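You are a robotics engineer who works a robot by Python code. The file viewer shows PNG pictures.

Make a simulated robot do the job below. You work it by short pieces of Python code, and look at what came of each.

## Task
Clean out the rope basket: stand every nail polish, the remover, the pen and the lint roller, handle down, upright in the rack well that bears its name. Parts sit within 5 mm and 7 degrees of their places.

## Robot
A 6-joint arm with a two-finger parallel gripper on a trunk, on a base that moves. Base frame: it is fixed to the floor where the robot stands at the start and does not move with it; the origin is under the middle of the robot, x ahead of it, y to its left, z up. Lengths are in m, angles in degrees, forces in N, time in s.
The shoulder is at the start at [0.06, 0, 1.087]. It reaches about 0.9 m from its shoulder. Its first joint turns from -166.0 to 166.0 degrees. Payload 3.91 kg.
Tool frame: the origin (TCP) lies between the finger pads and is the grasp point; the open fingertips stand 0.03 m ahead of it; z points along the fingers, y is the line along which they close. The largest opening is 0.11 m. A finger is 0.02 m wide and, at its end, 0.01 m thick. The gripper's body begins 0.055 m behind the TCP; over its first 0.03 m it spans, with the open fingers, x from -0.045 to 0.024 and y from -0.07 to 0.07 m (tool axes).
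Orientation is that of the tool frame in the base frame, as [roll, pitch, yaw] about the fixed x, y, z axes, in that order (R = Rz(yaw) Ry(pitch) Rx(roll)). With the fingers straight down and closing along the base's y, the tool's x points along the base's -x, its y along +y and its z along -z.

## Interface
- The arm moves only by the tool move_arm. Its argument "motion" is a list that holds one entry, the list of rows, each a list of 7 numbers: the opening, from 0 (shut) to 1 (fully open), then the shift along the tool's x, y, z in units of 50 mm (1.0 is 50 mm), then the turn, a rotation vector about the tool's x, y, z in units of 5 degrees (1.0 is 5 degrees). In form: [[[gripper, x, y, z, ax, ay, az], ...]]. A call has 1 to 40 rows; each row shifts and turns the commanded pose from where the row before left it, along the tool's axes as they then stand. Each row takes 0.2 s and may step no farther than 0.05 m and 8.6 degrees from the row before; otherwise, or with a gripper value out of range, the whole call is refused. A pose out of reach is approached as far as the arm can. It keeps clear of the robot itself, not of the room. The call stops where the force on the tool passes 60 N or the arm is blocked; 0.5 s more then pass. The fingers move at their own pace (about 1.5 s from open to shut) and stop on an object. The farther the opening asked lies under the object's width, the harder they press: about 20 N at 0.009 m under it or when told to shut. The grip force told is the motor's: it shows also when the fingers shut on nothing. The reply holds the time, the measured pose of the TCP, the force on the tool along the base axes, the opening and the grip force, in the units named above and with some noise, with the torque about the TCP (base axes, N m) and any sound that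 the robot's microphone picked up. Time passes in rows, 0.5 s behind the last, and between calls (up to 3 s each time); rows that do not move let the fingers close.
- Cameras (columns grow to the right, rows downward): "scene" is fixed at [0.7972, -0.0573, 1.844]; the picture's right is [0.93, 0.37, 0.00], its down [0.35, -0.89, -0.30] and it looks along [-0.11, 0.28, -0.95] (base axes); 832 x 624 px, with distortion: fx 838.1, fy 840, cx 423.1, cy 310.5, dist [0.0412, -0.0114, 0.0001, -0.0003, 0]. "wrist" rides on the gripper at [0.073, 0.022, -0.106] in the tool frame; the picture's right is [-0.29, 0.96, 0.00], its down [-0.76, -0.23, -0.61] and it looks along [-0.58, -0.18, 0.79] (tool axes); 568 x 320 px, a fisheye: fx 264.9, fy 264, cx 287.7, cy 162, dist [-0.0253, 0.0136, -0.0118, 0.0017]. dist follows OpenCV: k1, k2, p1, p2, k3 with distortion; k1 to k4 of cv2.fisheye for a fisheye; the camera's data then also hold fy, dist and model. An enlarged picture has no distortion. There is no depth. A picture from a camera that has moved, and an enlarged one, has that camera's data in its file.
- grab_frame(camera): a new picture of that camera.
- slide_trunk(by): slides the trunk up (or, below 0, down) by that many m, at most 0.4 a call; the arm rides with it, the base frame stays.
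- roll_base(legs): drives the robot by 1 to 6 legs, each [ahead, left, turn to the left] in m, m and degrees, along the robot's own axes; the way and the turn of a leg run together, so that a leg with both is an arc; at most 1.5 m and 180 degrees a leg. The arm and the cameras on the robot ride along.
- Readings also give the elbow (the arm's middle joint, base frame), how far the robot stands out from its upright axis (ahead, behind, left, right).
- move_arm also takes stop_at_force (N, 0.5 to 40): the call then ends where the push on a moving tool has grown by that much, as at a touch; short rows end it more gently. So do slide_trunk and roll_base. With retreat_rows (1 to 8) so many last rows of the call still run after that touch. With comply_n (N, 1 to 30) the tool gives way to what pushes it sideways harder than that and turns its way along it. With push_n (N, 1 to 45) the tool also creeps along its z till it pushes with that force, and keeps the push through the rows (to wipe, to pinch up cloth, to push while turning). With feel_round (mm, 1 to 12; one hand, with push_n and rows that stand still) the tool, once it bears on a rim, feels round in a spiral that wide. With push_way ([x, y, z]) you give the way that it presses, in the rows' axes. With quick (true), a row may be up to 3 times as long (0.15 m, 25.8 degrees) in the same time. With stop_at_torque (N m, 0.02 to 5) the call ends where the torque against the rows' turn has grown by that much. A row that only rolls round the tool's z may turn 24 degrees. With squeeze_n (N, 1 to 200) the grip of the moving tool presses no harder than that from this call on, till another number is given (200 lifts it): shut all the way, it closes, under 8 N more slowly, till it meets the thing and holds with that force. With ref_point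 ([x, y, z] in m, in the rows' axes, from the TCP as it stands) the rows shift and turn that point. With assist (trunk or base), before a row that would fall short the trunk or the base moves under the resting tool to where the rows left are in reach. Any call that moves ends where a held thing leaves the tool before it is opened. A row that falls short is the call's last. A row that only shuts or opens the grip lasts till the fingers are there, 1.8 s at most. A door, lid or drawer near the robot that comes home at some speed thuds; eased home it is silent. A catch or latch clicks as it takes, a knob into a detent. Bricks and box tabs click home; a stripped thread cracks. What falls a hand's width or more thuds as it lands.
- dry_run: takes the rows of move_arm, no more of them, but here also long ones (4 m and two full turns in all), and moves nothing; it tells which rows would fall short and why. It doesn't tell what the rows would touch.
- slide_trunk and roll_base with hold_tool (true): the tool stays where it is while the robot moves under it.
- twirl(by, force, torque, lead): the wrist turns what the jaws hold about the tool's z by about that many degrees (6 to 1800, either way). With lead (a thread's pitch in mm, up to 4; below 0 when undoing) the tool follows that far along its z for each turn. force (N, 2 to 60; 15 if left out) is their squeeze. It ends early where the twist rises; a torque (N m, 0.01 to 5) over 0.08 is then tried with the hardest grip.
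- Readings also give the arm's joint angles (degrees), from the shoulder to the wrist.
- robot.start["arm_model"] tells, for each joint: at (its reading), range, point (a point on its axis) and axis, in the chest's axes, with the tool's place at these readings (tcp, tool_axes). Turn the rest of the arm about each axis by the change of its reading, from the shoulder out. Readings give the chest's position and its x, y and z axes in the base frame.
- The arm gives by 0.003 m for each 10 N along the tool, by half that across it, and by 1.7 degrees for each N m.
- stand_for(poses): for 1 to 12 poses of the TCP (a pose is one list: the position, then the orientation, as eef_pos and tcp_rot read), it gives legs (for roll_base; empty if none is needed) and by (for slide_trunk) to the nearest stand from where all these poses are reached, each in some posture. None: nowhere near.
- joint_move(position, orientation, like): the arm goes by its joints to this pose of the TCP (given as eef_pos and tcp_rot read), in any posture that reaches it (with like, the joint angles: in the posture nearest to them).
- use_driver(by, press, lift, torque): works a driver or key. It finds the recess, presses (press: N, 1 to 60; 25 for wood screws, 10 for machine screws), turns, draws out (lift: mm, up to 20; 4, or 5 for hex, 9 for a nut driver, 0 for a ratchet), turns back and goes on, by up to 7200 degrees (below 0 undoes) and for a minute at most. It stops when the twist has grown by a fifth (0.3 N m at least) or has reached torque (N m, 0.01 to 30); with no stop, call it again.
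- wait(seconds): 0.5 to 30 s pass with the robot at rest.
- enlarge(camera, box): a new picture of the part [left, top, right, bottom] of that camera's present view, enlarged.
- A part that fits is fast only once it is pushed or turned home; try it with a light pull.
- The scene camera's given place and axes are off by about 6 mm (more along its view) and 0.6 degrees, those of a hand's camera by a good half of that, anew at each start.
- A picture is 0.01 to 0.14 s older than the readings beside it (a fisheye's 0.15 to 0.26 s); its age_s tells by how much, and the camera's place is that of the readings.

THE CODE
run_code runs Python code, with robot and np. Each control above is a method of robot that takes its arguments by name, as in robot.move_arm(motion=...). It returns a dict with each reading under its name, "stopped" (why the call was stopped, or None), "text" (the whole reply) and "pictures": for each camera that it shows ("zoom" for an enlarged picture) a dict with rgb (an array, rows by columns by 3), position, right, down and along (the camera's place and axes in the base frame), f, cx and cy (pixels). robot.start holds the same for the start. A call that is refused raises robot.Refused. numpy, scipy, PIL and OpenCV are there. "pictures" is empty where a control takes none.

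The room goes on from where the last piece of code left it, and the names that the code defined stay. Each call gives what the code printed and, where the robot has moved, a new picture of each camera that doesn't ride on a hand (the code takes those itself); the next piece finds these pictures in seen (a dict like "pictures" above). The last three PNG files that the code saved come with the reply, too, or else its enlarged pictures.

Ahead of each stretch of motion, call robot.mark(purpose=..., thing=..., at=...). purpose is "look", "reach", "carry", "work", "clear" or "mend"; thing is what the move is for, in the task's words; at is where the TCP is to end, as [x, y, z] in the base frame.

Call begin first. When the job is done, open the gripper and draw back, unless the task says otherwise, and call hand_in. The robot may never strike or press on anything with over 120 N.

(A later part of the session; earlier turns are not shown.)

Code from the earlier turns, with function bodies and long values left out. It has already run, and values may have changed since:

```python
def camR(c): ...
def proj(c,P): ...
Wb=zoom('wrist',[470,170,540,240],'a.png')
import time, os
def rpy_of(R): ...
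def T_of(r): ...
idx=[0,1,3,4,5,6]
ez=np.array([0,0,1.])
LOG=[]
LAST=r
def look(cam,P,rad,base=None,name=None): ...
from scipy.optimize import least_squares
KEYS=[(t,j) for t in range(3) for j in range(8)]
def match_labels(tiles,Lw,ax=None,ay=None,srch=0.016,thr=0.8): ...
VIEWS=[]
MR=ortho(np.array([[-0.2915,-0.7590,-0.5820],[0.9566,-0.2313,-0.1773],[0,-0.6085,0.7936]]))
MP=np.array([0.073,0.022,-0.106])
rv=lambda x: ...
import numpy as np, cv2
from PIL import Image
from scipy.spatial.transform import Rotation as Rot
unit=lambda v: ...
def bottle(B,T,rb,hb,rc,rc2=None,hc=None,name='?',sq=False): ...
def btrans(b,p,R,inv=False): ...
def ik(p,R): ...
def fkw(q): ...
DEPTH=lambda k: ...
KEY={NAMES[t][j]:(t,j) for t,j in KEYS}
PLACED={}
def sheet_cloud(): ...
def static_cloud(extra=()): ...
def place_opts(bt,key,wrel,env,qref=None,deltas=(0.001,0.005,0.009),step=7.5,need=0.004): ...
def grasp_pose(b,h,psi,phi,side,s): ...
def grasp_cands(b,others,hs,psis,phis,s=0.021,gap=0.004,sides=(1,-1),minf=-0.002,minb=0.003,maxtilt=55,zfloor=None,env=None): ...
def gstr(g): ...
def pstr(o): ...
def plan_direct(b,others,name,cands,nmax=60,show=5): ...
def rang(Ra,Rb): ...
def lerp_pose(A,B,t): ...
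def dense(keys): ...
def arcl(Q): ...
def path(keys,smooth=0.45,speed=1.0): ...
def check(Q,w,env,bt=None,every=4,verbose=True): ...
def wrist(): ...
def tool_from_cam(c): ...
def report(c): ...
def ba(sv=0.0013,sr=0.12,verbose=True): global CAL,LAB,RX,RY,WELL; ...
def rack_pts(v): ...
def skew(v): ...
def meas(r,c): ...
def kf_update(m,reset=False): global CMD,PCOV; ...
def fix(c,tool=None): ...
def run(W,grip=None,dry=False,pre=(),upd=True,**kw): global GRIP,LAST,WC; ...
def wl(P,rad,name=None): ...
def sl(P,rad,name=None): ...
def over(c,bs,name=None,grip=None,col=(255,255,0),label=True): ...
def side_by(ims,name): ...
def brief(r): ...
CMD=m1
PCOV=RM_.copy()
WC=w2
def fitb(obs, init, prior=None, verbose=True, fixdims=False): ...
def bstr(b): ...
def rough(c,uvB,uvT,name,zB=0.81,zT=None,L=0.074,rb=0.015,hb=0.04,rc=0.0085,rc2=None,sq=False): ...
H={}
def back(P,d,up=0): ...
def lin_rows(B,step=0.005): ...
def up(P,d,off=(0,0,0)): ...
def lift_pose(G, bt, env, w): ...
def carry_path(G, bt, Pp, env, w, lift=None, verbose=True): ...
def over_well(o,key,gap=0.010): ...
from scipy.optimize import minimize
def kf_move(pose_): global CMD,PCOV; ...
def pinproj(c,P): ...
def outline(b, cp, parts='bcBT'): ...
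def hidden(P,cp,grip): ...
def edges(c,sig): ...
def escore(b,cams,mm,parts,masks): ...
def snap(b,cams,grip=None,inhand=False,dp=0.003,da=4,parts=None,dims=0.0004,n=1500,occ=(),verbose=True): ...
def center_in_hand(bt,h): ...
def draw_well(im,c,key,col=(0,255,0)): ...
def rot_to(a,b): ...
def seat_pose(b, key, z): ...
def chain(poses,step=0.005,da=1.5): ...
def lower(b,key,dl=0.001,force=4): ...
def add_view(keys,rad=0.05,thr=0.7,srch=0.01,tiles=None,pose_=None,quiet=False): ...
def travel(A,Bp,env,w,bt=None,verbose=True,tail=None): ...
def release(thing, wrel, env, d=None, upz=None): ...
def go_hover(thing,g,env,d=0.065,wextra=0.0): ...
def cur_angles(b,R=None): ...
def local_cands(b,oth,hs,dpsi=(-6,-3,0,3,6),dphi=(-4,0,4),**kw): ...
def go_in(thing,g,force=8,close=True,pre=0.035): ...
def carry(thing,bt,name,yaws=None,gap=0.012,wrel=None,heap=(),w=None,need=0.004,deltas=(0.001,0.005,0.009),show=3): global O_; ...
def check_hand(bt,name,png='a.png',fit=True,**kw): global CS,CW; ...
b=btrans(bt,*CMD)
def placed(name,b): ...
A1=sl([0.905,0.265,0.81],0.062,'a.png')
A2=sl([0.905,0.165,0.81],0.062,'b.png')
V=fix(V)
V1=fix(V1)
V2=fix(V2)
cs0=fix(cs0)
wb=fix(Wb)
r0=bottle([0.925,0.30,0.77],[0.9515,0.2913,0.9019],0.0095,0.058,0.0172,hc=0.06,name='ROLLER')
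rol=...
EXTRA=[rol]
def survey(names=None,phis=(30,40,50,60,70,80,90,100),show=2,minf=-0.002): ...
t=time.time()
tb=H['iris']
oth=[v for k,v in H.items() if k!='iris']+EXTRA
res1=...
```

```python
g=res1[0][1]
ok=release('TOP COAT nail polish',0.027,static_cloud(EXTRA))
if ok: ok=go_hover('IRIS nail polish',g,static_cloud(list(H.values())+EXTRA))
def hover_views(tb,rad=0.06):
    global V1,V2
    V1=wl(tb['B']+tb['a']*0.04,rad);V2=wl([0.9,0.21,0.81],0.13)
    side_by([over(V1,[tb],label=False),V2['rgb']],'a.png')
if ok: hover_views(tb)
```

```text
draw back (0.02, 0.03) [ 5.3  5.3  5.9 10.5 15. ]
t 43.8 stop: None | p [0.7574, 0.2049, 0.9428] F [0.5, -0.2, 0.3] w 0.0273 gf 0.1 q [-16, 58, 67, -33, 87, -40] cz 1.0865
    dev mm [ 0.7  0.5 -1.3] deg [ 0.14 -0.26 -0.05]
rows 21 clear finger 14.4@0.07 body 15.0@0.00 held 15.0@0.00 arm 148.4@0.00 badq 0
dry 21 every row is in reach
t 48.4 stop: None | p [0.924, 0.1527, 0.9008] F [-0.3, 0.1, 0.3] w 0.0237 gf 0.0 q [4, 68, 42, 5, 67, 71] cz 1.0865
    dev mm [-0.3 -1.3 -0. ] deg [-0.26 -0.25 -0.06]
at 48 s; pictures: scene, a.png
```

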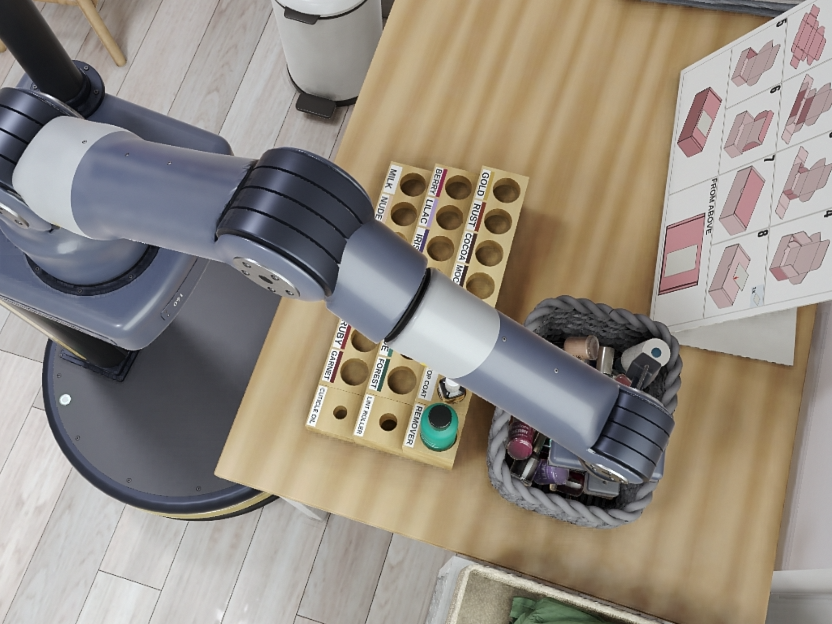

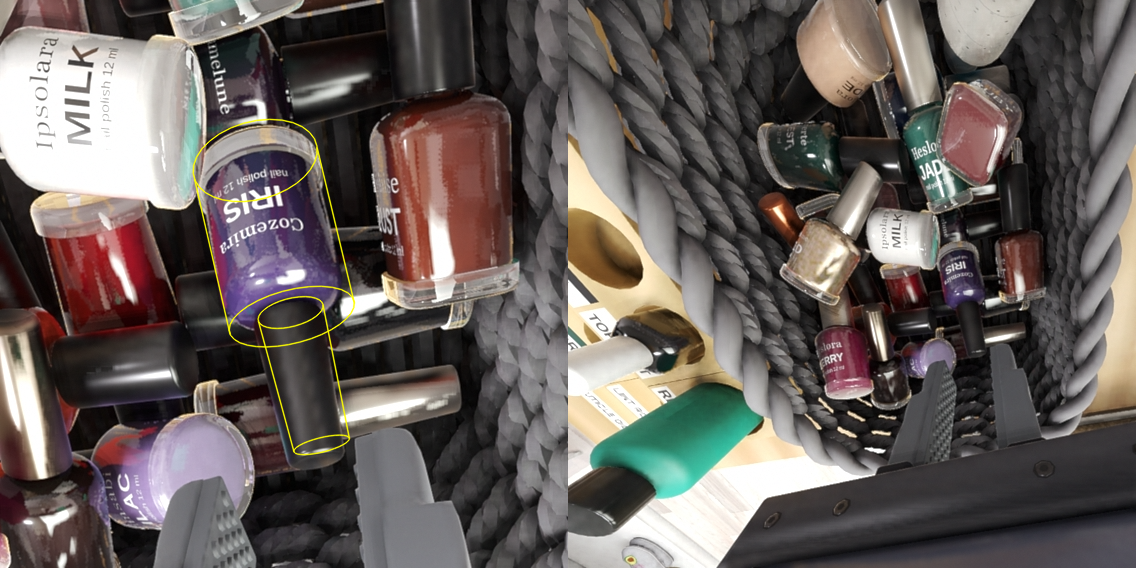

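```python
H['iris']=fitb([(A2,'b0',(462,178),(621,182)),(A2,'c0',(497,315),(582,316)),(A2,'c1',(499,440),(573,441)),(V1,'c1',(288,460),(344,449)),(V1,'c0',(258,320),(323,308)),(V1,'b0',(197,168),(322,152))],H['iris'])
b2=snap(H['iris'],[A2,V1],CMD+(0.024,),dp=0.002,da=3)
H['lilac']=fitb([(A2,'b0',(352,355),(362,522)),(A2,'bs',(240,368),(225,519)),(V1,'b0',(196,413),(203,520)),(V1,'bs',(112,428),(115,522))],H['lilac'])
H['rust']=fitb([(A2,'b0',(742,372)),(A1,'c0',(587,622),(692,630)),(A1,'c1',(612,500),(702,512)),(V1,'b0',(453,290)),(V1,'c0',(390,98),(472,90)),(V2,'c1',(432,166),(459,164))],H['rust'])
H['milk']=fitb([(A1,'b0',(392,487),(315,620)),(A1,'b1',(222,412),(165,530)),(V1,'b0',(180,38),(178,208)),(V1,'bs',(30,28),(30,190))],H['milk'])
tb=H['iris'];oth=[v for k,v in H.items() if k!='iris']+EXTRA
side_by([over(A2,list(H.values()))[:,200:],over(V1,list(H.values()))],'a.png')
cs=local_cands(tb,oth,[0.056,0.059,0.062],s=0.02,gap=0.004);res=plan_direct(tb,oth,'IRIS',cs,show=3)
```

```text
iris B[0.9235 0.2053 0.7804] T[0.931  0.1468 0.8297] elev40 L76.9 rb15.5 hb40.0 rc8.0/6.7 hc41.1 cost 1.8 sdB [0.4 0.7 2.7] sda [0.5 2.1]
iris B[0.9227 0.2038 0.7781] T[0.93   0.1448 0.8286] elev40 L78.0 rb15.0 hb40.0 rc8.3/6.7 hc40.2 score/pt 1.75 shift [-0.5  1.1  2.4] turn [ 0.2 -0.4]
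lilac B[0.9013 0.1382 0.8098] T[0.8473 0.1194 0.7628] elev-39 L74.0 rb14.0 hb38.8 rc8.5/8.5 hc42.0 cost 7.3 sdB [1.1 0.6 1.7] sda [1.1 2.8]
rust B[0.966  0.1769 0.8126] T[0.9608 0.2473 0.8057] elev-6 L71.0 rb15.0 hb40.0 rc9.0/8.1 hc43.6 cost 13.3 sdB [0.7 0.7 3. ] sda [1.3 6.7]
milk B[0.9082 0.2146 0.8136] T[0.8364 0.2264 0.7999] elev-11 L74.0 rb14.6 hb34.3 rc8.5/8.5 hc42.0 cost 7.2 sdB [0.7 0.5 2.3] sda [1.  4.8]
24.6 h62 psi-5 phi46 side1 tilt6 w23 fs15.0 fo3.9 db15.0 q[4, 75, 41, 5, 62, 73] sc13.6 || yaw-60 dl1 df6.7 db15.0 wd0.43 q[-46, 55, 94, -53, 61, 145] sc12.5
24.6 h62 psi-2 phi46 side1 tilt4 w23 fs15.0 fo4.1 db12.6 q[4, 76, 37, 5, 66, 75] sc13.6 || yaw-60 dl1 df6.7 db15.0 wd0.43 q[-46, 55, 94, -53, 61, 145] sc12.5
24.5 h62 psi-5 phi50 side1 tilt4 w23 fs15.0 fo4.0 db15.0 q[2, 74, 42, 1, 60, 76] sc13.6 || yaw-60 dl1 df6.8 db15.0 wd0.43 q[-48, 57, 93, -55, 64, 148] sc12.5
at 48 s; pictures: a.png
```

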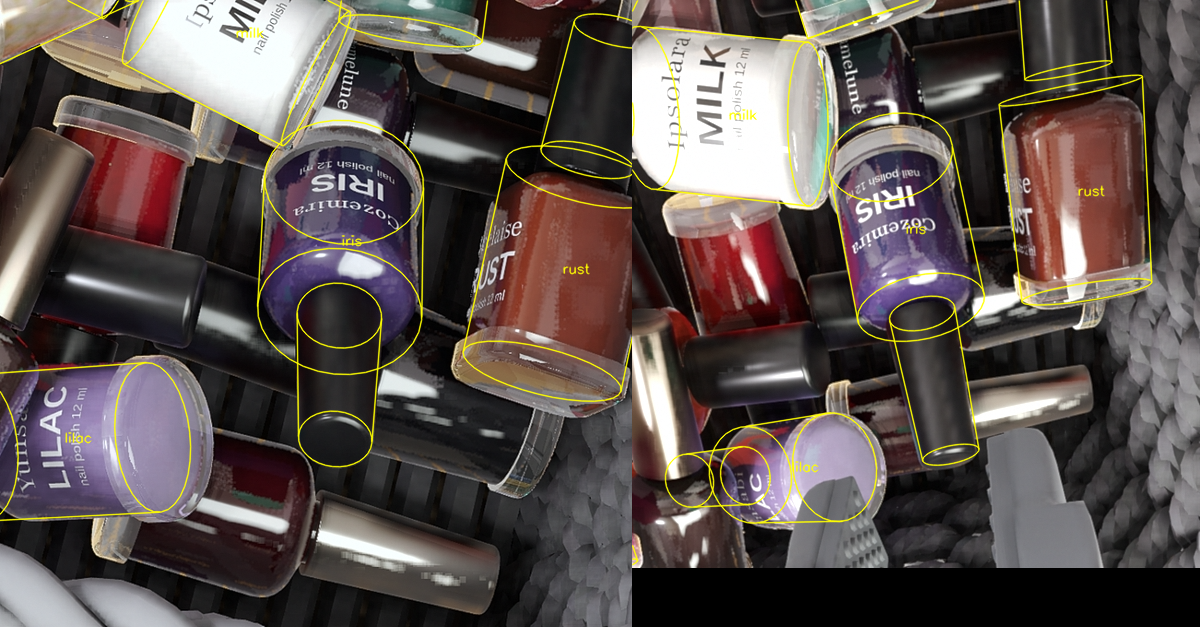

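```python
src=r'''
def snap_hand(b,cs,cw,w,dp=0.003,da=4,parts=None,dims=0.0004,n=1500,sd_tool=0.0012):
    # b as the hand sees it, plus a shift of the whole hand as the scene camera sees it
    parts=parts or('cT' if b['sq'] else 'bcBT');rng=np.random.default_rng(0);grip=CMD+(w,)
    e1=CMD[1][:,1];e2=unit(np.cross(b['a'],e1));sg=np.array([dp,0.0005,dp,np.radians(0.8),np.radians(da),sd_tool,sd_tool])
    hm=b.get('hg',b['L']/2);M=b['B']+b['a']*hm;dk=['rb','rc','rc2','L','hc'];sd=np.array([1,1,1,3,3])*dims;masks=[]
    for c in(cs,cw):
        k=c['f']/((M-c['position'])@c['along']);c['sig']={mm:max(0.8,round(mm*0.001*k,1)) for mm in(0.9,0.3)}
        P=outline(b,c['position'],parts)[0];masks.append(~hidden(P,c['position'],grip))
    def mk_(x):
        c=dict(b);y=x[:7]*sg;c['a']=unit(b['a']+y[3]*e1+y[4]*e2);c['B']=M+y[0]*b['a']+y[1]*e1+y[2]*e2-c['a']*hm
        if len(x)>7:
            for k,v in zip(dk,x[7:]*sd): c[k]=b[k]+v
        c2=dict(c);d=np.array([y[5],y[6],0]);c2['B']=c['B']+d
        return c,c2,d
    def f(x,mm):
        c,c2,_=mk_(x);return -escore(c,[cw],mm,parts,masks[1:])-escore(c2,[cs],mm,parts,masks[:1])+0.8*x@x
    X=np.vstack([np.zeros(7),rng.normal(size=(n,7))*0.75]);v=np.array([f(x,0.9) for x in X]);outs=[]
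    for x in X[np.argsort(v)[:4]]:
        x=minimize(f,x,args=(0.9,),method='Nelder-Mead',options=dict(initial_simplex=np.vstack([x,x+np.eye(7)*0.3]),xatol=0.03,fatol=0.05)).x
        x=np.r_[x,np.zeros(5)];st=np.r_[np.full(5,0.1),0.3,0.3,np.full(5,0.6)]
        r=minimize(f,x,args=(0.3,),method='Nelder-Mead',options=dict(initial_simplex=np.vstack([x,x+np.diag(st)]),xatol=0.02,fatol=0.03,maxfev=1200));outs.append((r.fun,r.x))
    fv,x=min(outs,key=lambda o:o[0]);c,c2,d=mk_(x)
    print(bstr(c2),'score/pt %.2f'%(-fv/sum(m.sum() for m in masks)),'shift',np.round(x[:3]*sg[:3]*1e3,1),'turn',np.round(np.degrees(x[3:5]*sg[3:5]),1),'hand',np.round(d*1e3,1))
    return c2,d
def check_hand(bt,name,png='a.png',fit=True,**kw):
    global CS,CW,CMD
    key=KEY[name];b=btrans(bt,*CMD);w=LAST['width']+0.001;M=b['B']+b['a']*b['L']*0.45
    CS=sl(M,max(0.04,b['L']*0.42));CW=wl(M,max(0.055,b['L']*0.7))
    if fit:
        b,d=snap_hand(b,CS,CW,w,**kw);CMD=(CMD[0]+d,CMD[1]);CW=fix(CW,CMD)
    print('foot off well',np.round((b['B']-WELL[key])*1e3,1),'lean %.1f'%np.degrees(np.arccos(b['a'][2])))
    side_by([draw_well(over(CS,[b],grip=CMD+(w,),label=False),CS,key)[:,100:732],draw_well(over(CW,[b],label=False),CW,key)],png)
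    return b
def heap_pics():
    global A0,A1,A2
    A0=sl([0.9,0.21,0.80],0.125);A1=sl([0.903,0.265,0.80],0.062,'b.png');A2=sl([0.905,0.162,0.80],0.062,'c.png')
def gripped(g,tol=0.004):
    ok=abs(LAST['width']-2*g['r'])<tol and LAST['gripper_force']>5
    if not ok: print('GRIP WIDTH ODD',LAST['width'],2*g['r'])
    return ok
'''
open('mot8.py','w').write(src); exec(src)
g=res[0][1]
ok=go_in('IRIS nail polish',g) and gripped(g)
if ok:
    bt=center_in_hand(btrans(tb,*CMD,inv=True),g['h']);H.pop('iris')
    ok=carry('IRIS nail polish',bt,'IRIS')
if ok: b=check_hand(bt,'IRIS');heap_pics()
```

```text
t 51.7 stop: None | p [0.93, 0.1581, 0.8407] F [0.2, 1.2, 2.0] w 0.0237 gf 0.0 q [4, 74, 40, 6, 62, 72] cz 1.0865
    dev mm [1.2 0.5 0.3] deg [ 0.39 -0.01  0.43]
t 52.2 stop: None | p [0.9278, 0.1578, 0.8394] F [0.3, 0.0, 0.4] w 0.0152 gf 19.6 q [4, 74, 40, 6, 62, 73] cz 1.0864
    mean force: [0.1, 0.27, 0.53]
    dev mm [-0.1  0.8 -0.7] deg [ 0.19  0.16 -0.32]
yaw-60 dl1 df6.3 db15.0 wd0.43 q[-46, 55, 94, -53, 60, 145] sc11.0
yaw-68 dl1 df6.4 db15.0 wd0.45 q[-45, 56, 90, -47, 65, 145] sc11.0
yaw-53 dl1 df7.2 db15.0 wd0.41 q[-47, 53, 98, -59, 56, 145] sc11.0
rows 13 clear finger 15.0@0.00 body 15.0@0.00 held 8.1@0.97 arm 107.9@0.00 badq 0
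dry 13 every row is in reach
t 55.3 stop: None | p [0.6577, 0.3683, 0.9061] F [0.4, 0.1, 0.3] w 0.015 gf 20.0 q [-46, 51, 94, -51, 63, 142] cz 1.0873
    dev mm [ 2.1  1.5 -0.8] deg [ 0.06  0.14 -0.19]
iris B[0.6595 0.3563 0.8347] T[0.664  0.3511 0.9112] elev85 L76.8 rb15.2 hb40.0 rc8.3/7.1 hc40.4 score/pt 1.22 shift [ 5.2 -0.8 -1.1] turn [ 0.9 -5. ] hand [-1.7 -0.7  0. ]
foot off well [-3.7  3.5 16.7] lean 5.2
at 55 s; pictures: scene, a.png, b.png, c.png
```

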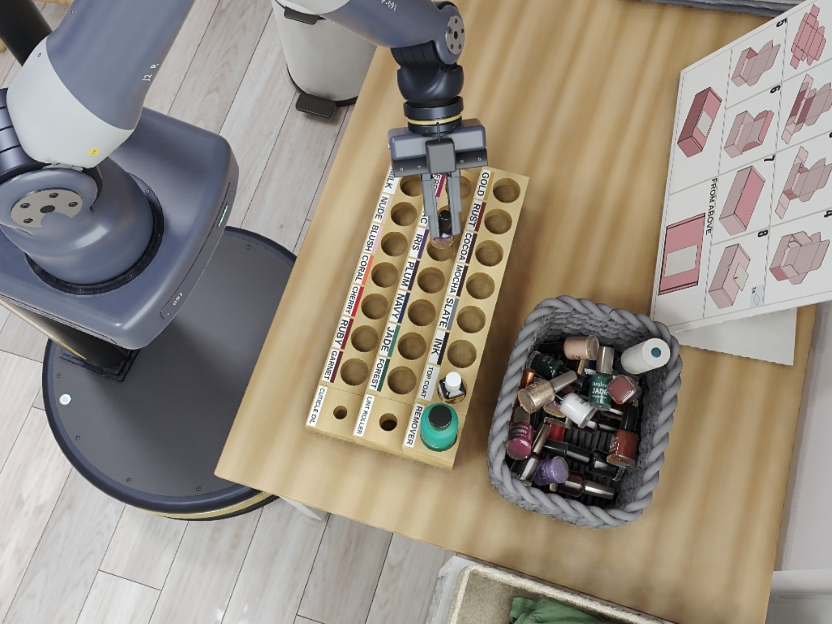

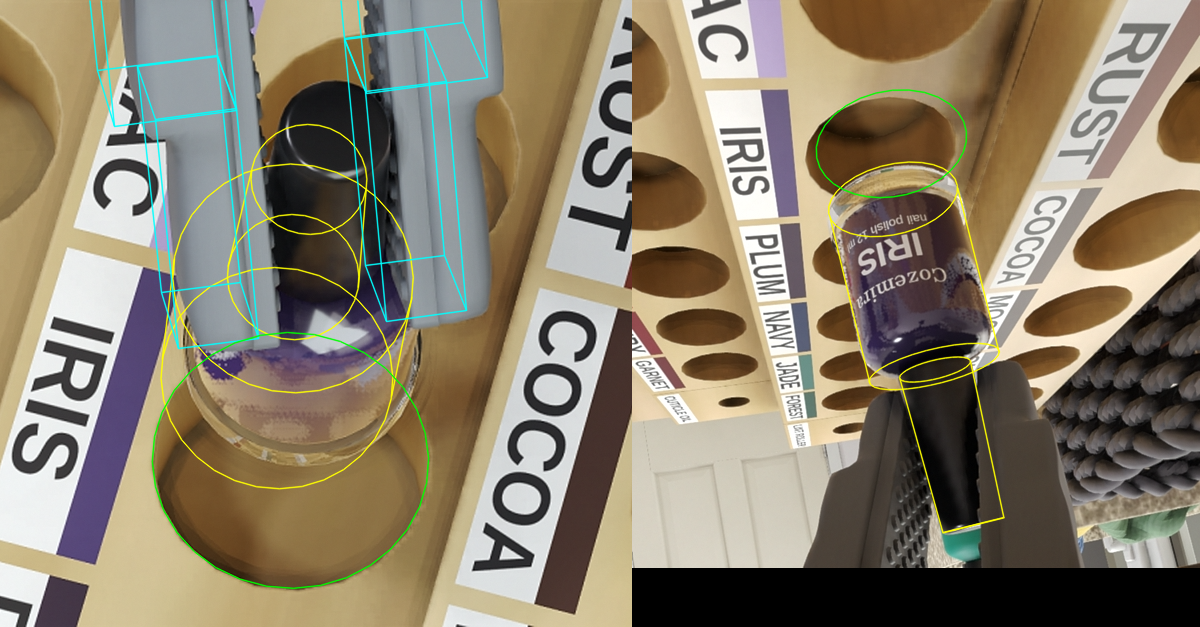

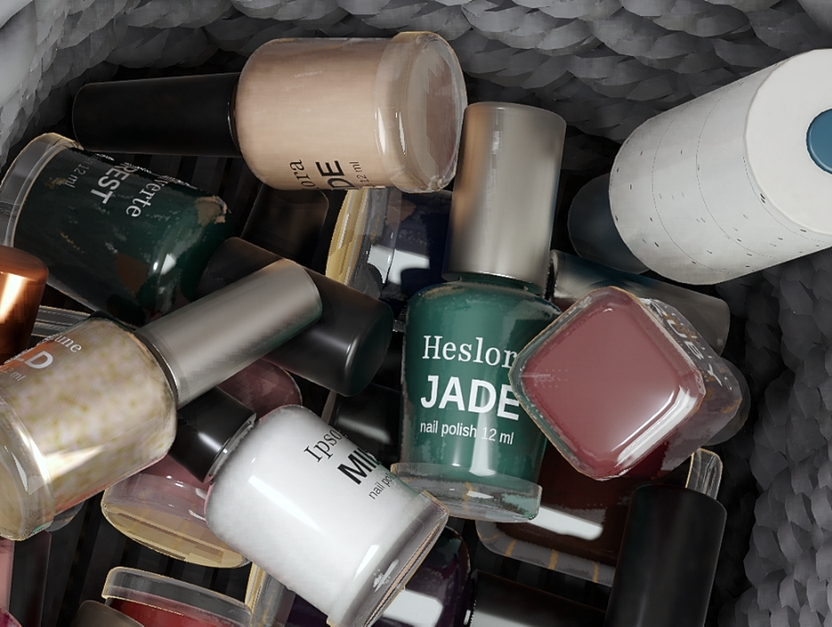

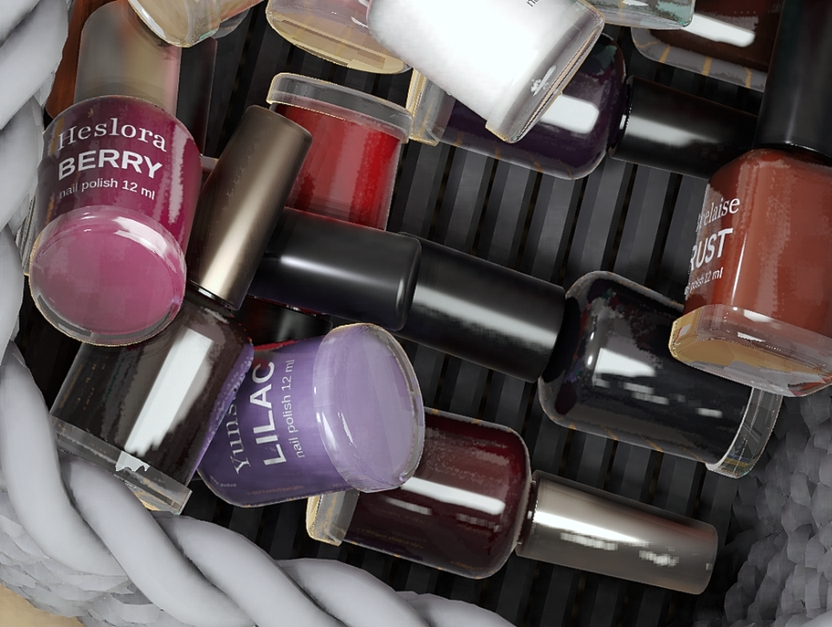

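```python
src=r'''
def locate_hand(P,nmax=5,srch=0.009,keep=True):
    # tool pose from the rack's labels in the wrist camera
    global CMD,PCOV
    m0=meas(LAST,WC);pose_=lerp_pose(CMD,m0,0.5);wf=fix(WC,pose_);ks=[]
    for k in sorted(KEYS,key=lambda k:np.linalg.norm(LAB[k]-wf['position'])):
        v=LAB[k]-wf['position'];uv=proj(wf,LAB[k])
        if v@wf['along']<0.02 or not(20<uv[0]<548 and 8<uv[1]<310) or -v[2]/np.linalg.norm(v)<0.25: continue
        if hidden(LAB[k][None],wf['position'],pose_+(LAST['width'],))[0]: continue
        ks.append(k)
    tiles=[]
    for k in ks:
        if len(tiles)>=nmax: break
        cs=[LAB[k]+RY*0.026,LAB[k]-RY*0.026]
        if any((lambda u:u.min()>0 and u.max()<568)(pinproj(c,np.array(cs))) for c in tiles): continue
        tiles.append(fix(look('wrist',LAB[k],0.045,wf),pose_))
    m=match_labels(tiles,LAB,RX,RY,srch,0.72) if tiles else {}
    if len(m)<2: print('labels seen',len(m));return False
    ks=list(m);D=np.array([camR(wf).T@unit(m[k][1]-wf['position']) for k in ks]);Lb=np.array([LAB[k] for k in ks])
    def res(x):
        c=fix(WC,(pose_[0]+x[:3],rv(x[3:])@pose_[1]))
        return np.r_[np.cross(D@camR(c).T,Lb-c['position']).ravel()/0.0003,x[:3]/0.0018,x[3:]/np.radians(0.12)]
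    s=least_squares(res,np.zeros(6),x_scale=0.001,loss='soft_l1');x=s.x;new=(pose_[0]+x[:3],rv(x[3:])@pose_[1]);cov=np.linalg.inv(s.jac.T@s.jac)
    print('labels',len(m),'cost %.1f'%s.cost,'hand-cmd',np.round((new[0]-CMD[0])*1e3,1),'hand-meas',np.round((new[0]-m0[0])*1e3,1),'sd',np.round(np.sqrt(np.diag(cov))[:3]*1e3,1))
    if keep and s.cost<3*len(m): VIEWS.append(dict(pos=m0[0]+m0[1]@MP,R=m0[1]@MR,obs=dict(zip(ks,D)),ties=[]))
    CMD=new;PCOV=cov+np.diag([0.0004**2]*3+[0]*3);return True
def check_hand(bt,name,png='a.png',fit=True,loc=True,**kw):
    global CS,CW,CMD
    key=KEY[name];good=locate_hand(WELL[key]) if loc else True
    b=btrans(bt,*CMD);w=LAST['width']+0.001;M=b['B']+b['a']*b['L']*0.45
    CS=sl(M,max(0.04,b['L']*0.42));CW=wl(M,max(0.055,b['L']*0.7))
    if fit:
        b,d=snap_hand(b,CS,CW,w,sd_tool=0.0006 if good else 0.0015,**kw);CMD=(CMD[0]+d,CMD[1]);CW=fix(CW,CMD)
    print('foot off well',np.round((b['B']-WELL[key])*1e3,1),'lean %.1f'%np.degrees(np.arccos(b['a'][2])))
    side_by([draw_well(over(CS,[b],grip=CMD+(w,),label=False),CS,key)[:,100:732],draw_well(over(CW,[b],label=False),CW,key)],png)
    return b
'''
open('mot9.py','w').write(src); exec(src)
CMD=(CMD[0]+np.array([0.0017,0.0007,0]),CMD[1])
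b=check_hand(bt,'IRIS')
```

```text
labels 14 cost 1.1 hand-cmd [ 0.7  1.3 -0.8] hand-meas [ 0.5  1.2 -0.7] sd [0.2 0.3 0.3]
iris B[0.6627 0.3565 0.8336] T[0.6653 0.3593 0.9103] elev87 L76.8 rb14.8 hb40.0 rc8.2/7.1 hc40.3 score/pt 1.35 shift [ 5.  -0.   3.2] turn [2.6 0.8] hand [0.6 0.6 0. ]
foot off well [-0.5  3.7 15.5] lean 2.8
at 55 s; pictures: a.png
```

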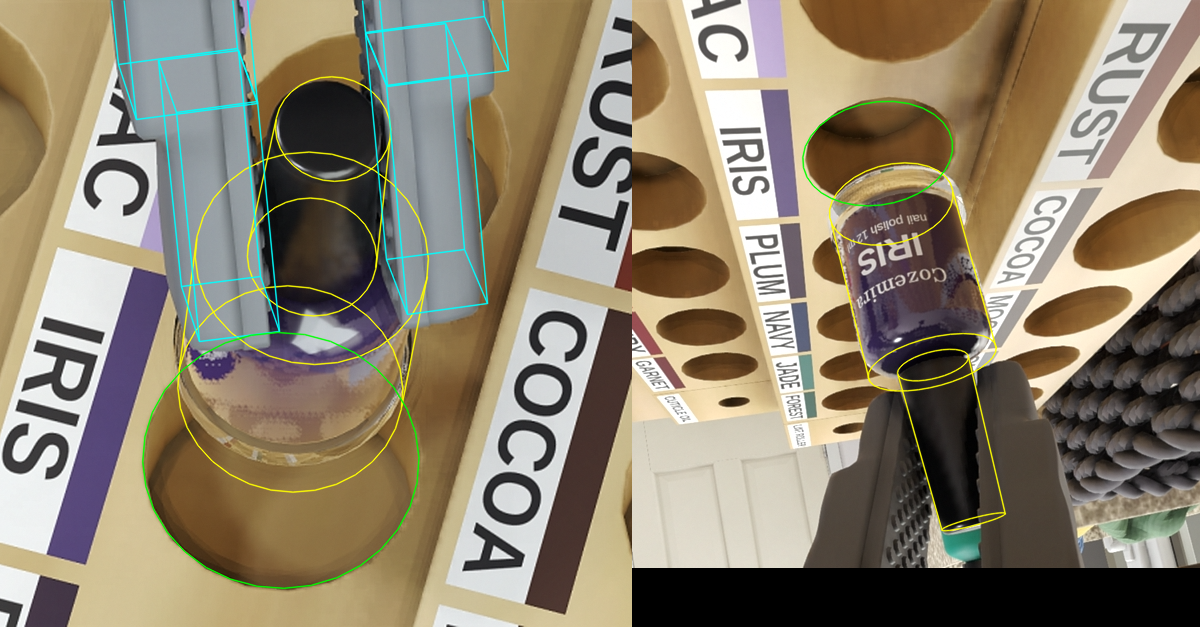

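```python
s_=open('fit.py').read()
s_=s_.replace("""            h,r={'b0'""","""            if stn in('b0a','c1a'):
                h,r=(0,b['rb']) if stn=='b0a' else(b['L'],b['rc2'])
                th=np.linspace(0,2*np.pi,49)[:,None];n_,m_=perp(b['a']);C=b['B']+h*b['a']+r*(np.cos(th)*n_+np.sin(th)*m_)-c['position']
                for d in D:
                    q=C-(C@d)[:,None]*d;e=q[1:]-q[:-1];t=np.clip(-(q[:-1]*e).sum(1)/(e*e).sum(1),0,1);z_=q[:-1]+t[:,None]*e;i=np.argmin((z_*z_).sum(1))
                    out.append([np.linalg.norm(z_[i])*np.sign(z_[i]@(q[i]-q[:-1].mean(0)))/0.0004])
                continue
            h,r={'b0'""")
open('fit.py','w').write(s_);exec(s_)
def fit_hand(b,name,s_obs,w_obs,png='a.png',dx=632,sx=100,prior=None):
    # picks are in the pixels of the picture that check_hand saved
    obs=[(CS,o[0])+tuple((u+sx,v) for u,v in o[1:]) for o in s_obs]+[(CW,o[0])+tuple((u-dx,v) for u,v in o[1:]) for o in w_obs]
    pr=dict(plane=(CMD[0],CMD[1][:,1],b.get('hg',0.06)),L=0.003,B=0.01,a=0.2);pr.update(prior or {})
    b=fitb(obs,b,pr);key=KEY[name]
    print('foot off well',np.round((b['B']-WELL[key])*1e3,1),'lean %.1f'%np.degrees(np.arccos(b['a'][2])))
    side_by([draw_well(over(CS,[b],label=False),CS,key)[:,100:732],draw_well(over(CW,[b],label=False),CW,key)],png)
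    return b
b=fit_hand(b,'IRIS',[('b0a',(175,350),(205,428),(290,466),(380,432),(415,362)),('c1a',(275,132),(333,81),(390,125))],[('b0a',(831,205),(850,177),(900,163),(950,176),(966,200)),('c0',(902,375),(972,358)),('cs',(940,520),(920,450))])
```

```text
iris B[0.662  0.3603 0.8365] T[0.6659 0.3577 0.9124] elev86 L76.0 rb15.8 hb40.0 rc8.0/7.0 hc38.3 cost 8.0 sdB [0.3 0.4 0.6] sda [1.  0.5]
foot off well [-1.1  7.5 18.4] lean 3.5
at 55 s; pictures: a.png
```

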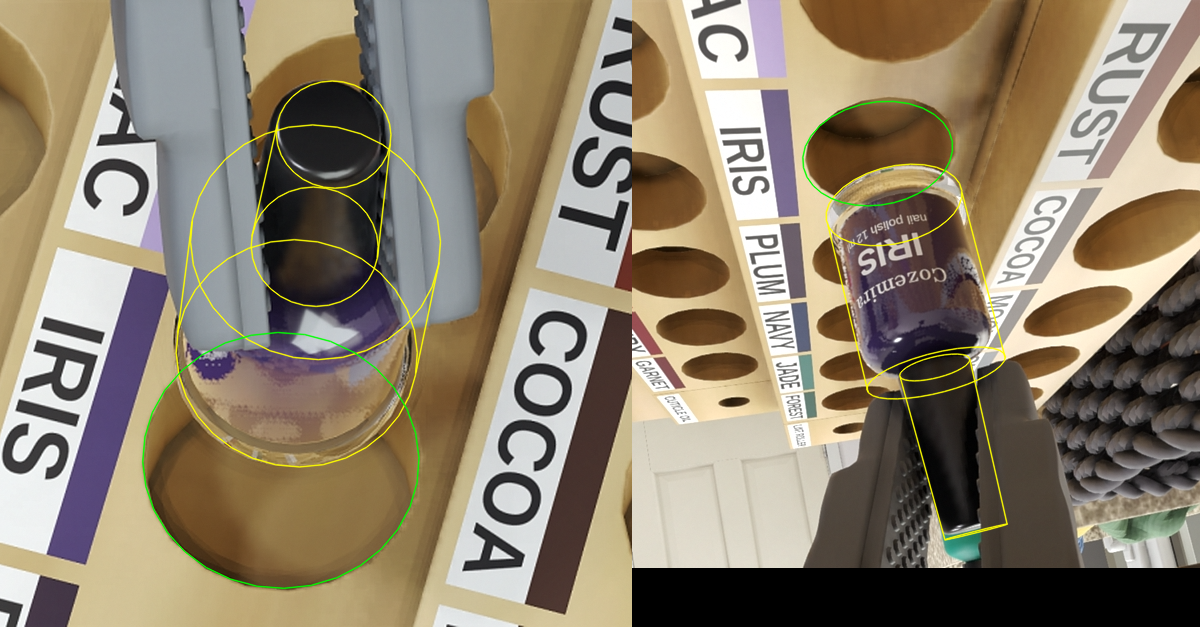

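```python
def put(b,name,dl=0.001,force=3,png='a.png'):
    bt=btrans(b,*CMD,inv=True);key=KEY[name];ok=lower(b,key,dl=dl,force=force)
    b2=btrans(bt,*CMD);print('foot',np.round((b2['B']-WELL[key])*1e3,1))
    if ok: placed(name,b2)
    if png: Image.fromarray(sl(WELL[key]+ez*0.025,0.045)['rgb']).resize((555,418)).save(png)
    return ok,bt
ok,bt=put(b,'IRIS')
A3=sl(rol['B']+rol['a']*0.08,0.05)
rol=fitb([(cs0,'c1',(668,110)),(V2,'bs',(378,8)) if False else (wb,'c1',(319,363)),(wb,'cs',(212,262),(283,368),(268,255),(350,350)),(A1,'cs',(640,128),(745,68),(725,283),(820,256)),(A1,'bs',(590,180),(620,270))],bottle([0.9297,0.30,0.7667],[0.9524,0.2903,0.8979],0.01,0.058,0.0175,hc=0.058,name='ROLLER'),dict(L=.001,rc=0.0005,rc2=0.0005,hc=.0001))
EXTRA=[rol];Image.fromarray(over(A3,[rol],label=False)).save('b.png')
oth=list(H.values());EXTRA=[]
cs=grasp_cands(rol,oth,rol['L']-np.array([0.008,0.011,0.014,0.018,0.022]),range(-180,180,10),[0,10,20,30,40,50],s=0.022,gap=0.003,minf=0.0)
print(len(cs));res=plan_direct(rol,oth,'ROLLER',cs,show=8)
```

```text
t 57.4 stop: stopped in row 8: the force on the tool changed by as much as was asked; the commanded pose now lies on the row's line, as far along as the tool got | p [0.6544, 0.3625, 0.887] F [0.2, 0.3, 0.0] w 0.0151 gf 19.8 q [-47, 54, 95, -55, 63, 148] cz 1.0872
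    stopped in row 8: the force on the tool changed by as much as was asked; the commanded pose now lies on the row's line, as far along as the tool got
   !! dev mm [-2.  -2.  19.4] deg [ 0.01  0.1  -0.22]
foot [-2.2 -2.   1.4]
ROLLER B[0.9297 0.3    0.7667] T[0.9524 0.2903 0.8979] elev79 L133.5 rb10.0 hb58.0 rc17.5/17.5 hc58.0 cost 29.6 sdB [20.7 17.9  3.2] sda [7.6 9. ]
98
23.4 h126 psi20 phi20 side-1 tilt14 w41 fs4.1 fo15.0 db15.0 q[-6, 68, 41, 11, 61, 162] sc13.1 || yaw30 dl1 df15.0 db15.0 wd0.35 q[18, 34, 110, 34, 27, 103] sc12.5
23.3 h126 psi20 phi30 side-1 tilt23 w41 fs5.1 fo15.0 db15.0 q[-5, 63, 54, 18, 44, 156] sc13.4 || yaw30 dl1 df15.0 db15.0 wd0.33 q[22, 34, 114, 64, 26, 70] sc12.5
23.2 h123 psi20 phi20 side-1 tilt14 w41 fs3.6 fo15.0 db15.0 q[-6, 69, 41, 11, 61, 162] sc12.9 || yaw30 dl1 df15.0 db15.0 wd0.35 q[18, 34, 110, 35, 26, 102] sc12.5
22.7 h120 psi20 phi20 side-1 tilt14 w41 fs2.8 fo15.0 db15.0 q[-6, 69, 41, 11, 60, 162] sc12.3 || yaw30 dl1 df15.0 db15.0 wd0.35 q[18, 35, 110, 35, 26, 101] sc12.5
22.6 h126 psi20 phi40 side-1 tilt33 w41 fs5.2 fo15.0 db15.0 q[-5, 60, 64, 30, 29, 143] sc13.1 || yaw50 dl1 df15.0 db15.0 wd0.36 q[30, 40, 109, 65, 44, 46] sc12.5
22.6 h126 psi10 phi20 side1 tilt13 w41 fs4.4 fo15.0 db15.0 q[-7, 68, 41, 7, 60, -6] sc13.4 || yaw30 dl1 df15.0 db15.0 wd0.35 q[18, 34, 110, 34, 27, -77] sc12.5
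22.5 h126 psi20 phi10 side1 tilt8 w41 fs4.4 fo15.0 db15.0 q[-7, 77, 23, 8, 80, -15] sc13.5 || yaw60 dl1 df14.1 db15.0 wd0.40 q[15, 37, 101, 15, 41, -86] sc12.5
22.4 h123 psi20 phi50 side-1 tilt43 w41 fs5.1 fo15.0 db15.0 q[-4, 60, 72, 62, 18, 111] sc12.8 || yaw70 dl1 df11.5 db15.0 wd0.42 q[34, 50, 97, 56, 64, 36] sc12.5
at 57 s; pictures: scene, a.png, b.png
```

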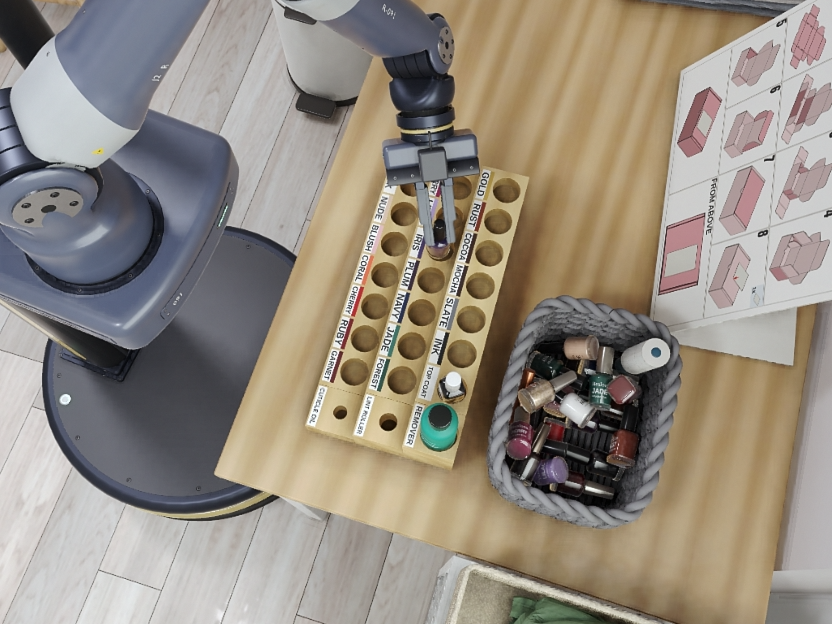

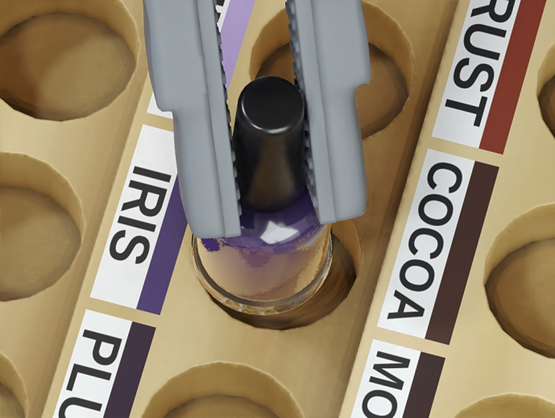

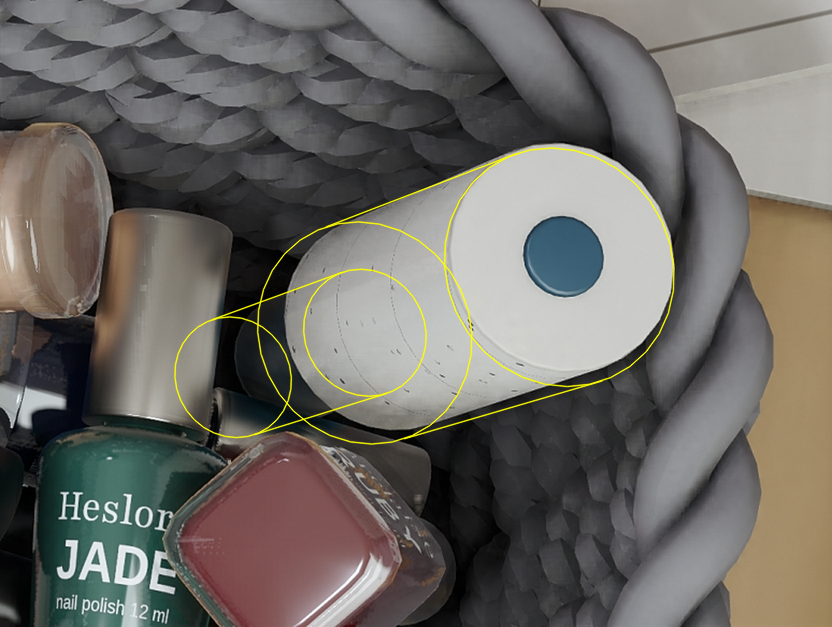

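```python
for L_ in LOG[-2:]: print(L_['eef_pos'],L_['tcp_rot'],L_['joint angles'],L_['chest position'],L_['robot x, y, heading'],L_['chest axes'][0],L_['torque'])
want=seat_pose(btrans(bt,*CMD),KEY['IRIS'],0)
b=check_hand(bt,'IRIS',fit=False);print(CMD[0],rpy_of(CMD[1]),b['a'])
```

```text
[0.6577, 0.3683, 0.9061] [-179.9, 45.7, 119.8] [-46.1, 50.8, 0.0, 93.9, -50.8, 62.9, 141.5] [0.2236, 0.1861, 1.0873] [0.2253, 0.1866, -0.5] [1.0, -0.007, -0.0006] [0.01, -0.01, 0.04]
[0.6544, 0.3625, 0.887] [178.0, 49.0, 118.0] [-47.1, 54.0, 0.0, 94.9, -54.6, 62.9, 147.9] [0.2236, 0.1862, 1.0872] [0.2253, 0.1866, -0.5] [1.0, -0.007, -0.0006] [0.01, 0.02, 0.0]
labels 14 cost 0.8 hand-cmd [-0.7  0.6 -0.9] hand-meas [-0.7  0.6 -0.9] sd [0.2 0.2 0.2]
foot off well [-2.9 -1.4  0.5] lean 0.1
[0.6541 0.3621 0.8858] [177.9742  48.9787 118.1958] [ 0.0022 -0.0001  1.    ]
at 57 s; pictures: a.png
```

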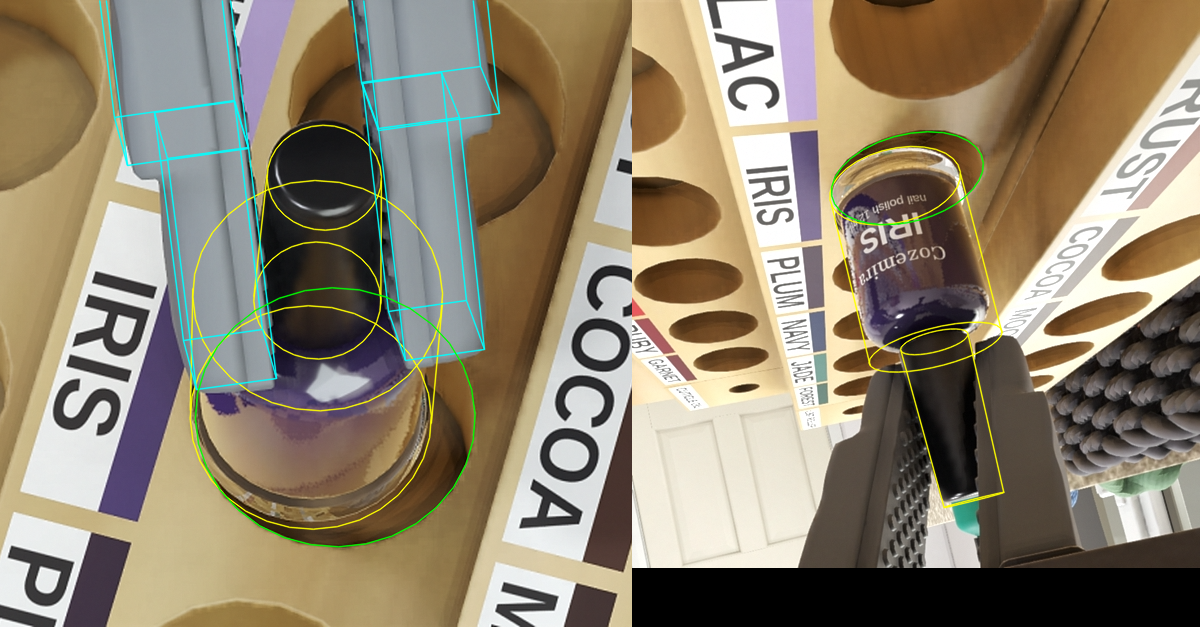

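```python
Pp=over_well(O_,KEY['IRIS'],0.012);print('cmd',Pp[0],rpy_of(Pp[1]),ik(*Pp))
for L_ in LOG[-2:]:
    p,R,_,_=fkw(np.array(L_['joint angles'])[idx]);print('fk',p,rpy_of(R),'read',L_['eef_pos'])
print('now',CMD[0])
for L_ in LOG:
    p,R,_,_=fkw(np.array(L_['joint angles'])[idx]);pm,Rm=T_of(L_)
    print(L_['clock'],np.round((pm-p)*1e3,1),np.round(np.degrees(Rot.from_matrix(Rm@R.T).as_rotvec()),2),L_['chest position'],L_['trunk travel left (down, up)'])
```

```text
cmd [0.6558 0.3655 0.9058] [180.      45.8803 120.    ] [-46.1566  50.509   94.7672 -51.1046  62.5618 141.8625]
fk [0.6588 0.3682 0.906 ] [179.8562  45.8199 119.6926] read [0.6577, 0.3683, 0.9061]
fk [0.6539 0.3623 0.8876] [177.9024  48.938  118.1015] read [0.6544, 0.3625, 0.887]
now [0.6541 0.3621 0.8858]
2.2 [-0.3 -0.6 -1.7] [0.   0.1  0.15] [0.2229, 0.1867, 1.086] [-0.527, 0.063]
6.9 [-1.4 -0.7 -0.6] [ 0.    0.18 -0.07] [0.2246, 0.1855, 1.0867] [-0.527, 0.063]
10.7 [ 0.7 -0.5 -0.1] [ 0.07  0.06 -0.07] [0.2247, 0.1856, 1.0867] [-0.527, 0.063]
12.5 [-0.2 -1.3 -2.3] [ 0.06  0.05 -0.05] [0.2246, 0.1856, 1.0867] [-0.527, 0.063]
13.5 [-0.1 -0.9 -2.3] [ 0.03  0.08 -0.12] [0.2247, 0.1856, 1.0867] [-0.527, 0.063]
20.9 [-0.7 -3.1  0.1] [-0.01 -0.01 -0.01] [0.2234, 0.1841, 1.0879] [-0.527, 0.063]
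23.4 [-1.4 -2.4  0.1] [ 0.04  0.11 -0.13] [0.2233, 0.1841, 1.0879] [-0.527, 0.063]
25.9 [ 0.  -0.5 -0.6] [ 0.01  0.1  -0.02] [0.2231, 0.184, 1.0879] [-0.527, 0.063]
31.1 [ 1.2 -0.6 -2.8] [ 0.18 -0.08 -0.02] [0.2251, 0.1855, 1.0865] [-0.527, 0.063]
34.4 [ 0.4  0.  -0.7] [-0.1   0.23 -0.13] [0.2252, 0.1855, 1.0865] [-0.527, 0.063]
35.2 [ 0.7  0.6 -0.9] [-0.12  0.15 -0.1 ] [0.2252, 0.1855, 1.0865] [-0.527, 0.063]
39.0 [ 0.5 -1.3 -1.7] [-0.06  0.09 -0.09] [0.2251, 0.1858, 1.0865] [-0.527, 0.063]
40.4 [-0.5 -0.9 -1.7] [-0.02  0.04 -0.03] [0.225, 0.1856, 1.0865] [-0.527, 0.063]
42.2 [-0.1 -0.5 -0.7] [-0.08  0.11 -0.03] [0.2251, 0.1856, 1.0865] [-0.527, 0.063]
43.8 [ 1.  -0.1 -1. ] [-0.01 -0.01 -0.07] [0.225, 0.1857, 1.0865] [-0.527, 0.063]
48.4 [-0.4 -0.5 -1.9] [-0.11  0.13 -0.  ] [0.2254, 0.1852, 1.0865] [-0.527, 0.063]
51.7 [ 1.6 -1.4 -1.8] [ 0.13 -0.11 -0.05] [0.2254, 0.1853, 1.0865] [-0.527, 0.063]
52.2 [-0.5 -1.7 -2. ] [ 0.05  0.14 -0.02] [0.2254, 0.1852, 1.0864] [-0.527, 0.063]
55.3 [-1.1  0.1  0.1] [ 0.02  0.21 -0.07] [0.2236, 0.1861, 1.0873] [-0.527, 0.063]
57.4 [ 0.5  0.2 -0.6] [-0.08  0.03 -0.18] [0.2236, 0.1862, 1.0872] [-0.527, 0.063]
at 57 s; pictures: none, as the robot has not moved
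```

```python
b['B']=b['B']+np.array([-0.0003,0.0005,0]);key=KEY['IRIS'];bt=btrans(b,*CMD,inv=True)
robot.mark(purpose='carry',thing='IRIS nail polish',at=seat_pose(b,key,-0.018)[0].tolist())
A=seat_pose(b,key,0.002)
ok=run(chain([A,up(A,-0.002),seat_pose(b,key,-0.018)]),stop_at_force=3,upd=False)
b2=btrans(bt,*CMD);print((b2['B']-WELL[key])*1e3)
locate_hand(WELL[key]);b2=btrans(bt,*CMD);print((b2['B']-WELL[key])*1e3)
if ok: placed('IRIS',b2)
Image.fromarray(sl(WELL[key]+ez*0.025,0.045)['rgb']).resize((555,418)).save('a.png')
```

```text
t 59.0 stop: None | p [0.6576, 0.3629, 0.8698] F [0.5, 0.3, -0.7] w 0.0151 gf 19.7 q [-47, 57, 94, -56, 62, 149] cz 1.0873
    dev mm [ 0.5 -0.1  2.6] deg [ 0.01  0.13 -0.12]
[  0.   0. -18.]
labels 13 cost 0.9 hand-cmd [ 0.9 -0.2  3. ] hand-meas [ 0.5 -0.   0.4] sd [0.2 0.2 0.2]
[  0.8185  -0.2291 -15.0435]
at 59 s; pictures: scene, a.png
```

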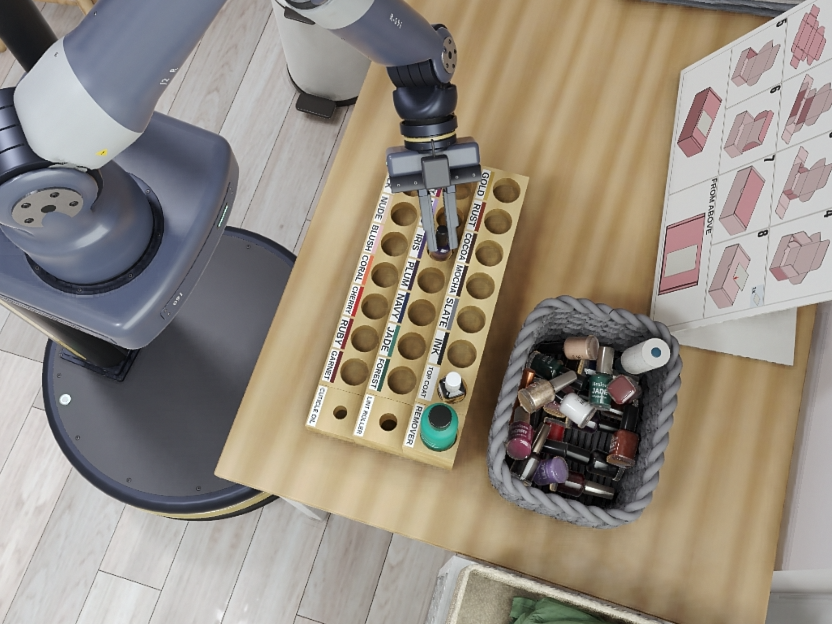

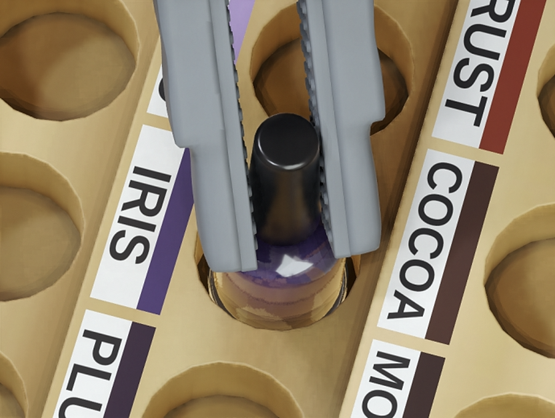

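```python
r0=bottle([0.934,0.302,0.7667],[0.9524,0.2915,0.8979],0.0095,0.053,0.017,hc=0.056,name='ROLLER')
rol=fitb([(A3,'c1a',(563,144),(675,257),(563,370),(451,257)),(A3,'cs',(350,217),(480,165),(450,420),(580,378)),(A3,'c0',(352,218),(425,428)),(wb,'c1',(319,365)),(wb,'cs',(212,262),(283,368),(268,255),(350,350)),(A3,'b0a',(235,355),(250,322),(262,400))],r0,dict(L=.006,rc=0.001,rc2=0.001,hc=.01,hb=0.0001))
rol['hb']=rol['hc']-0.002
side_by([over(A3,[rol],label=False)[:,150:],over(wb,[rol],label=False)],'b.png')
oth=list(H.values());EXTRA=[]
cs=grasp_cands(rol,oth,rol['L']-np.array([0.011,0.014,0.018]),range(-180,180,10),[10,20,30,40],s=0.02,gap=0.004,minf=0.0)
print(len(cs));res=plan_direct(rol,oth,'ROLLER',cs,show=8)
```

```text
ROLLER B[0.9359 0.3049 0.7703] T[0.9524 0.2903 0.9005] elev80 L132.0 rb8.0 hb53.0 rc17.0/16.8 hc53.8 cost 23.6 sdB [1.2 2.1 5.8] sda [0.7 0.8]
33
22.8 h121 psi20 phi10 side-1 tilt10 w42 fs3.0 fo15.0 db15.0 q[-6, 74, 29, 10, 74, 164] sc12.6 || yaw60 dl1 df13.7 db15.0 wd0.40 q[15, 38, 101, 15, 40, 93] sc12.5
22.2 h118 psi20 phi10 side-1 tilt10 w42 fs1.9 fo15.0 db15.0 q[-6, 74, 29, 10, 74, 164] sc12.0 || yaw60 dl1 df13.7 db15.0 wd0.40 q[15, 38, 101, 15, 39, 93] sc12.5
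22.2 h121 psi20 phi20 side-1 tilt18 w42 fs2.1 fo15.0 db15.0 q[-5, 67, 45, 14, 56, 159] sc11.8 || yaw30 dl1 df15.0 db15.0 wd0.35 q[18, 35, 110, 35, 26, 101] sc12.5
22.0 h118 psi20 phi20 side-1 tilt18 w42 fs1.7 fo15.0 db15.0 q[-5, 67, 45, 14, 56, 159] sc11.6 || yaw30 dl1 df15.0 db15.0 wd0.35 q[18, 35, 110, 36, 26, 101] sc12.5
21.8 h121 psi20 phi30 side-1 tilt27 w42 fs2.6 fo15.0 db15.0 q[-5, 63, 56, 22, 40, 152] sc11.9 || yaw30 dl1 df15.0 db15.0 wd0.33 q[22, 36, 114, 66, 26, 67] sc12.5
21.7 h121 psi20 phi40 side-1 tilt36 w42 fs3.6 fo15.0 db15.0 q[-4, 60, 66, 39, 26, 135] sc12.2 || yaw50 dl1 df14.9 db15.0 wd0.36 q[30, 41, 109, 66, 44, 45] sc12.5
21.6 h121 psi20 phi10 side1 tilt10 w42 fs3.0 fo15.0 db15.0 q[-6, 74, 29, 10, 74, -16] sc12.6 || yaw60 dl1 df13.7 db15.0 wd0.40 q[15, 38, 101, 15, 40, -87] sc12.5
21.6 h121 psi10 phi20 side1 tilt16 w42 fs3.0 fo15.0 db15.0 q[-7, 67, 45, 10, 55, -8] sc12.4 || yaw30 dl1 df15.0 db15.0 wd0.35 q[18, 35, 110, 35, 26, -79] sc12.5
at 59 s; pictures: b.png
```

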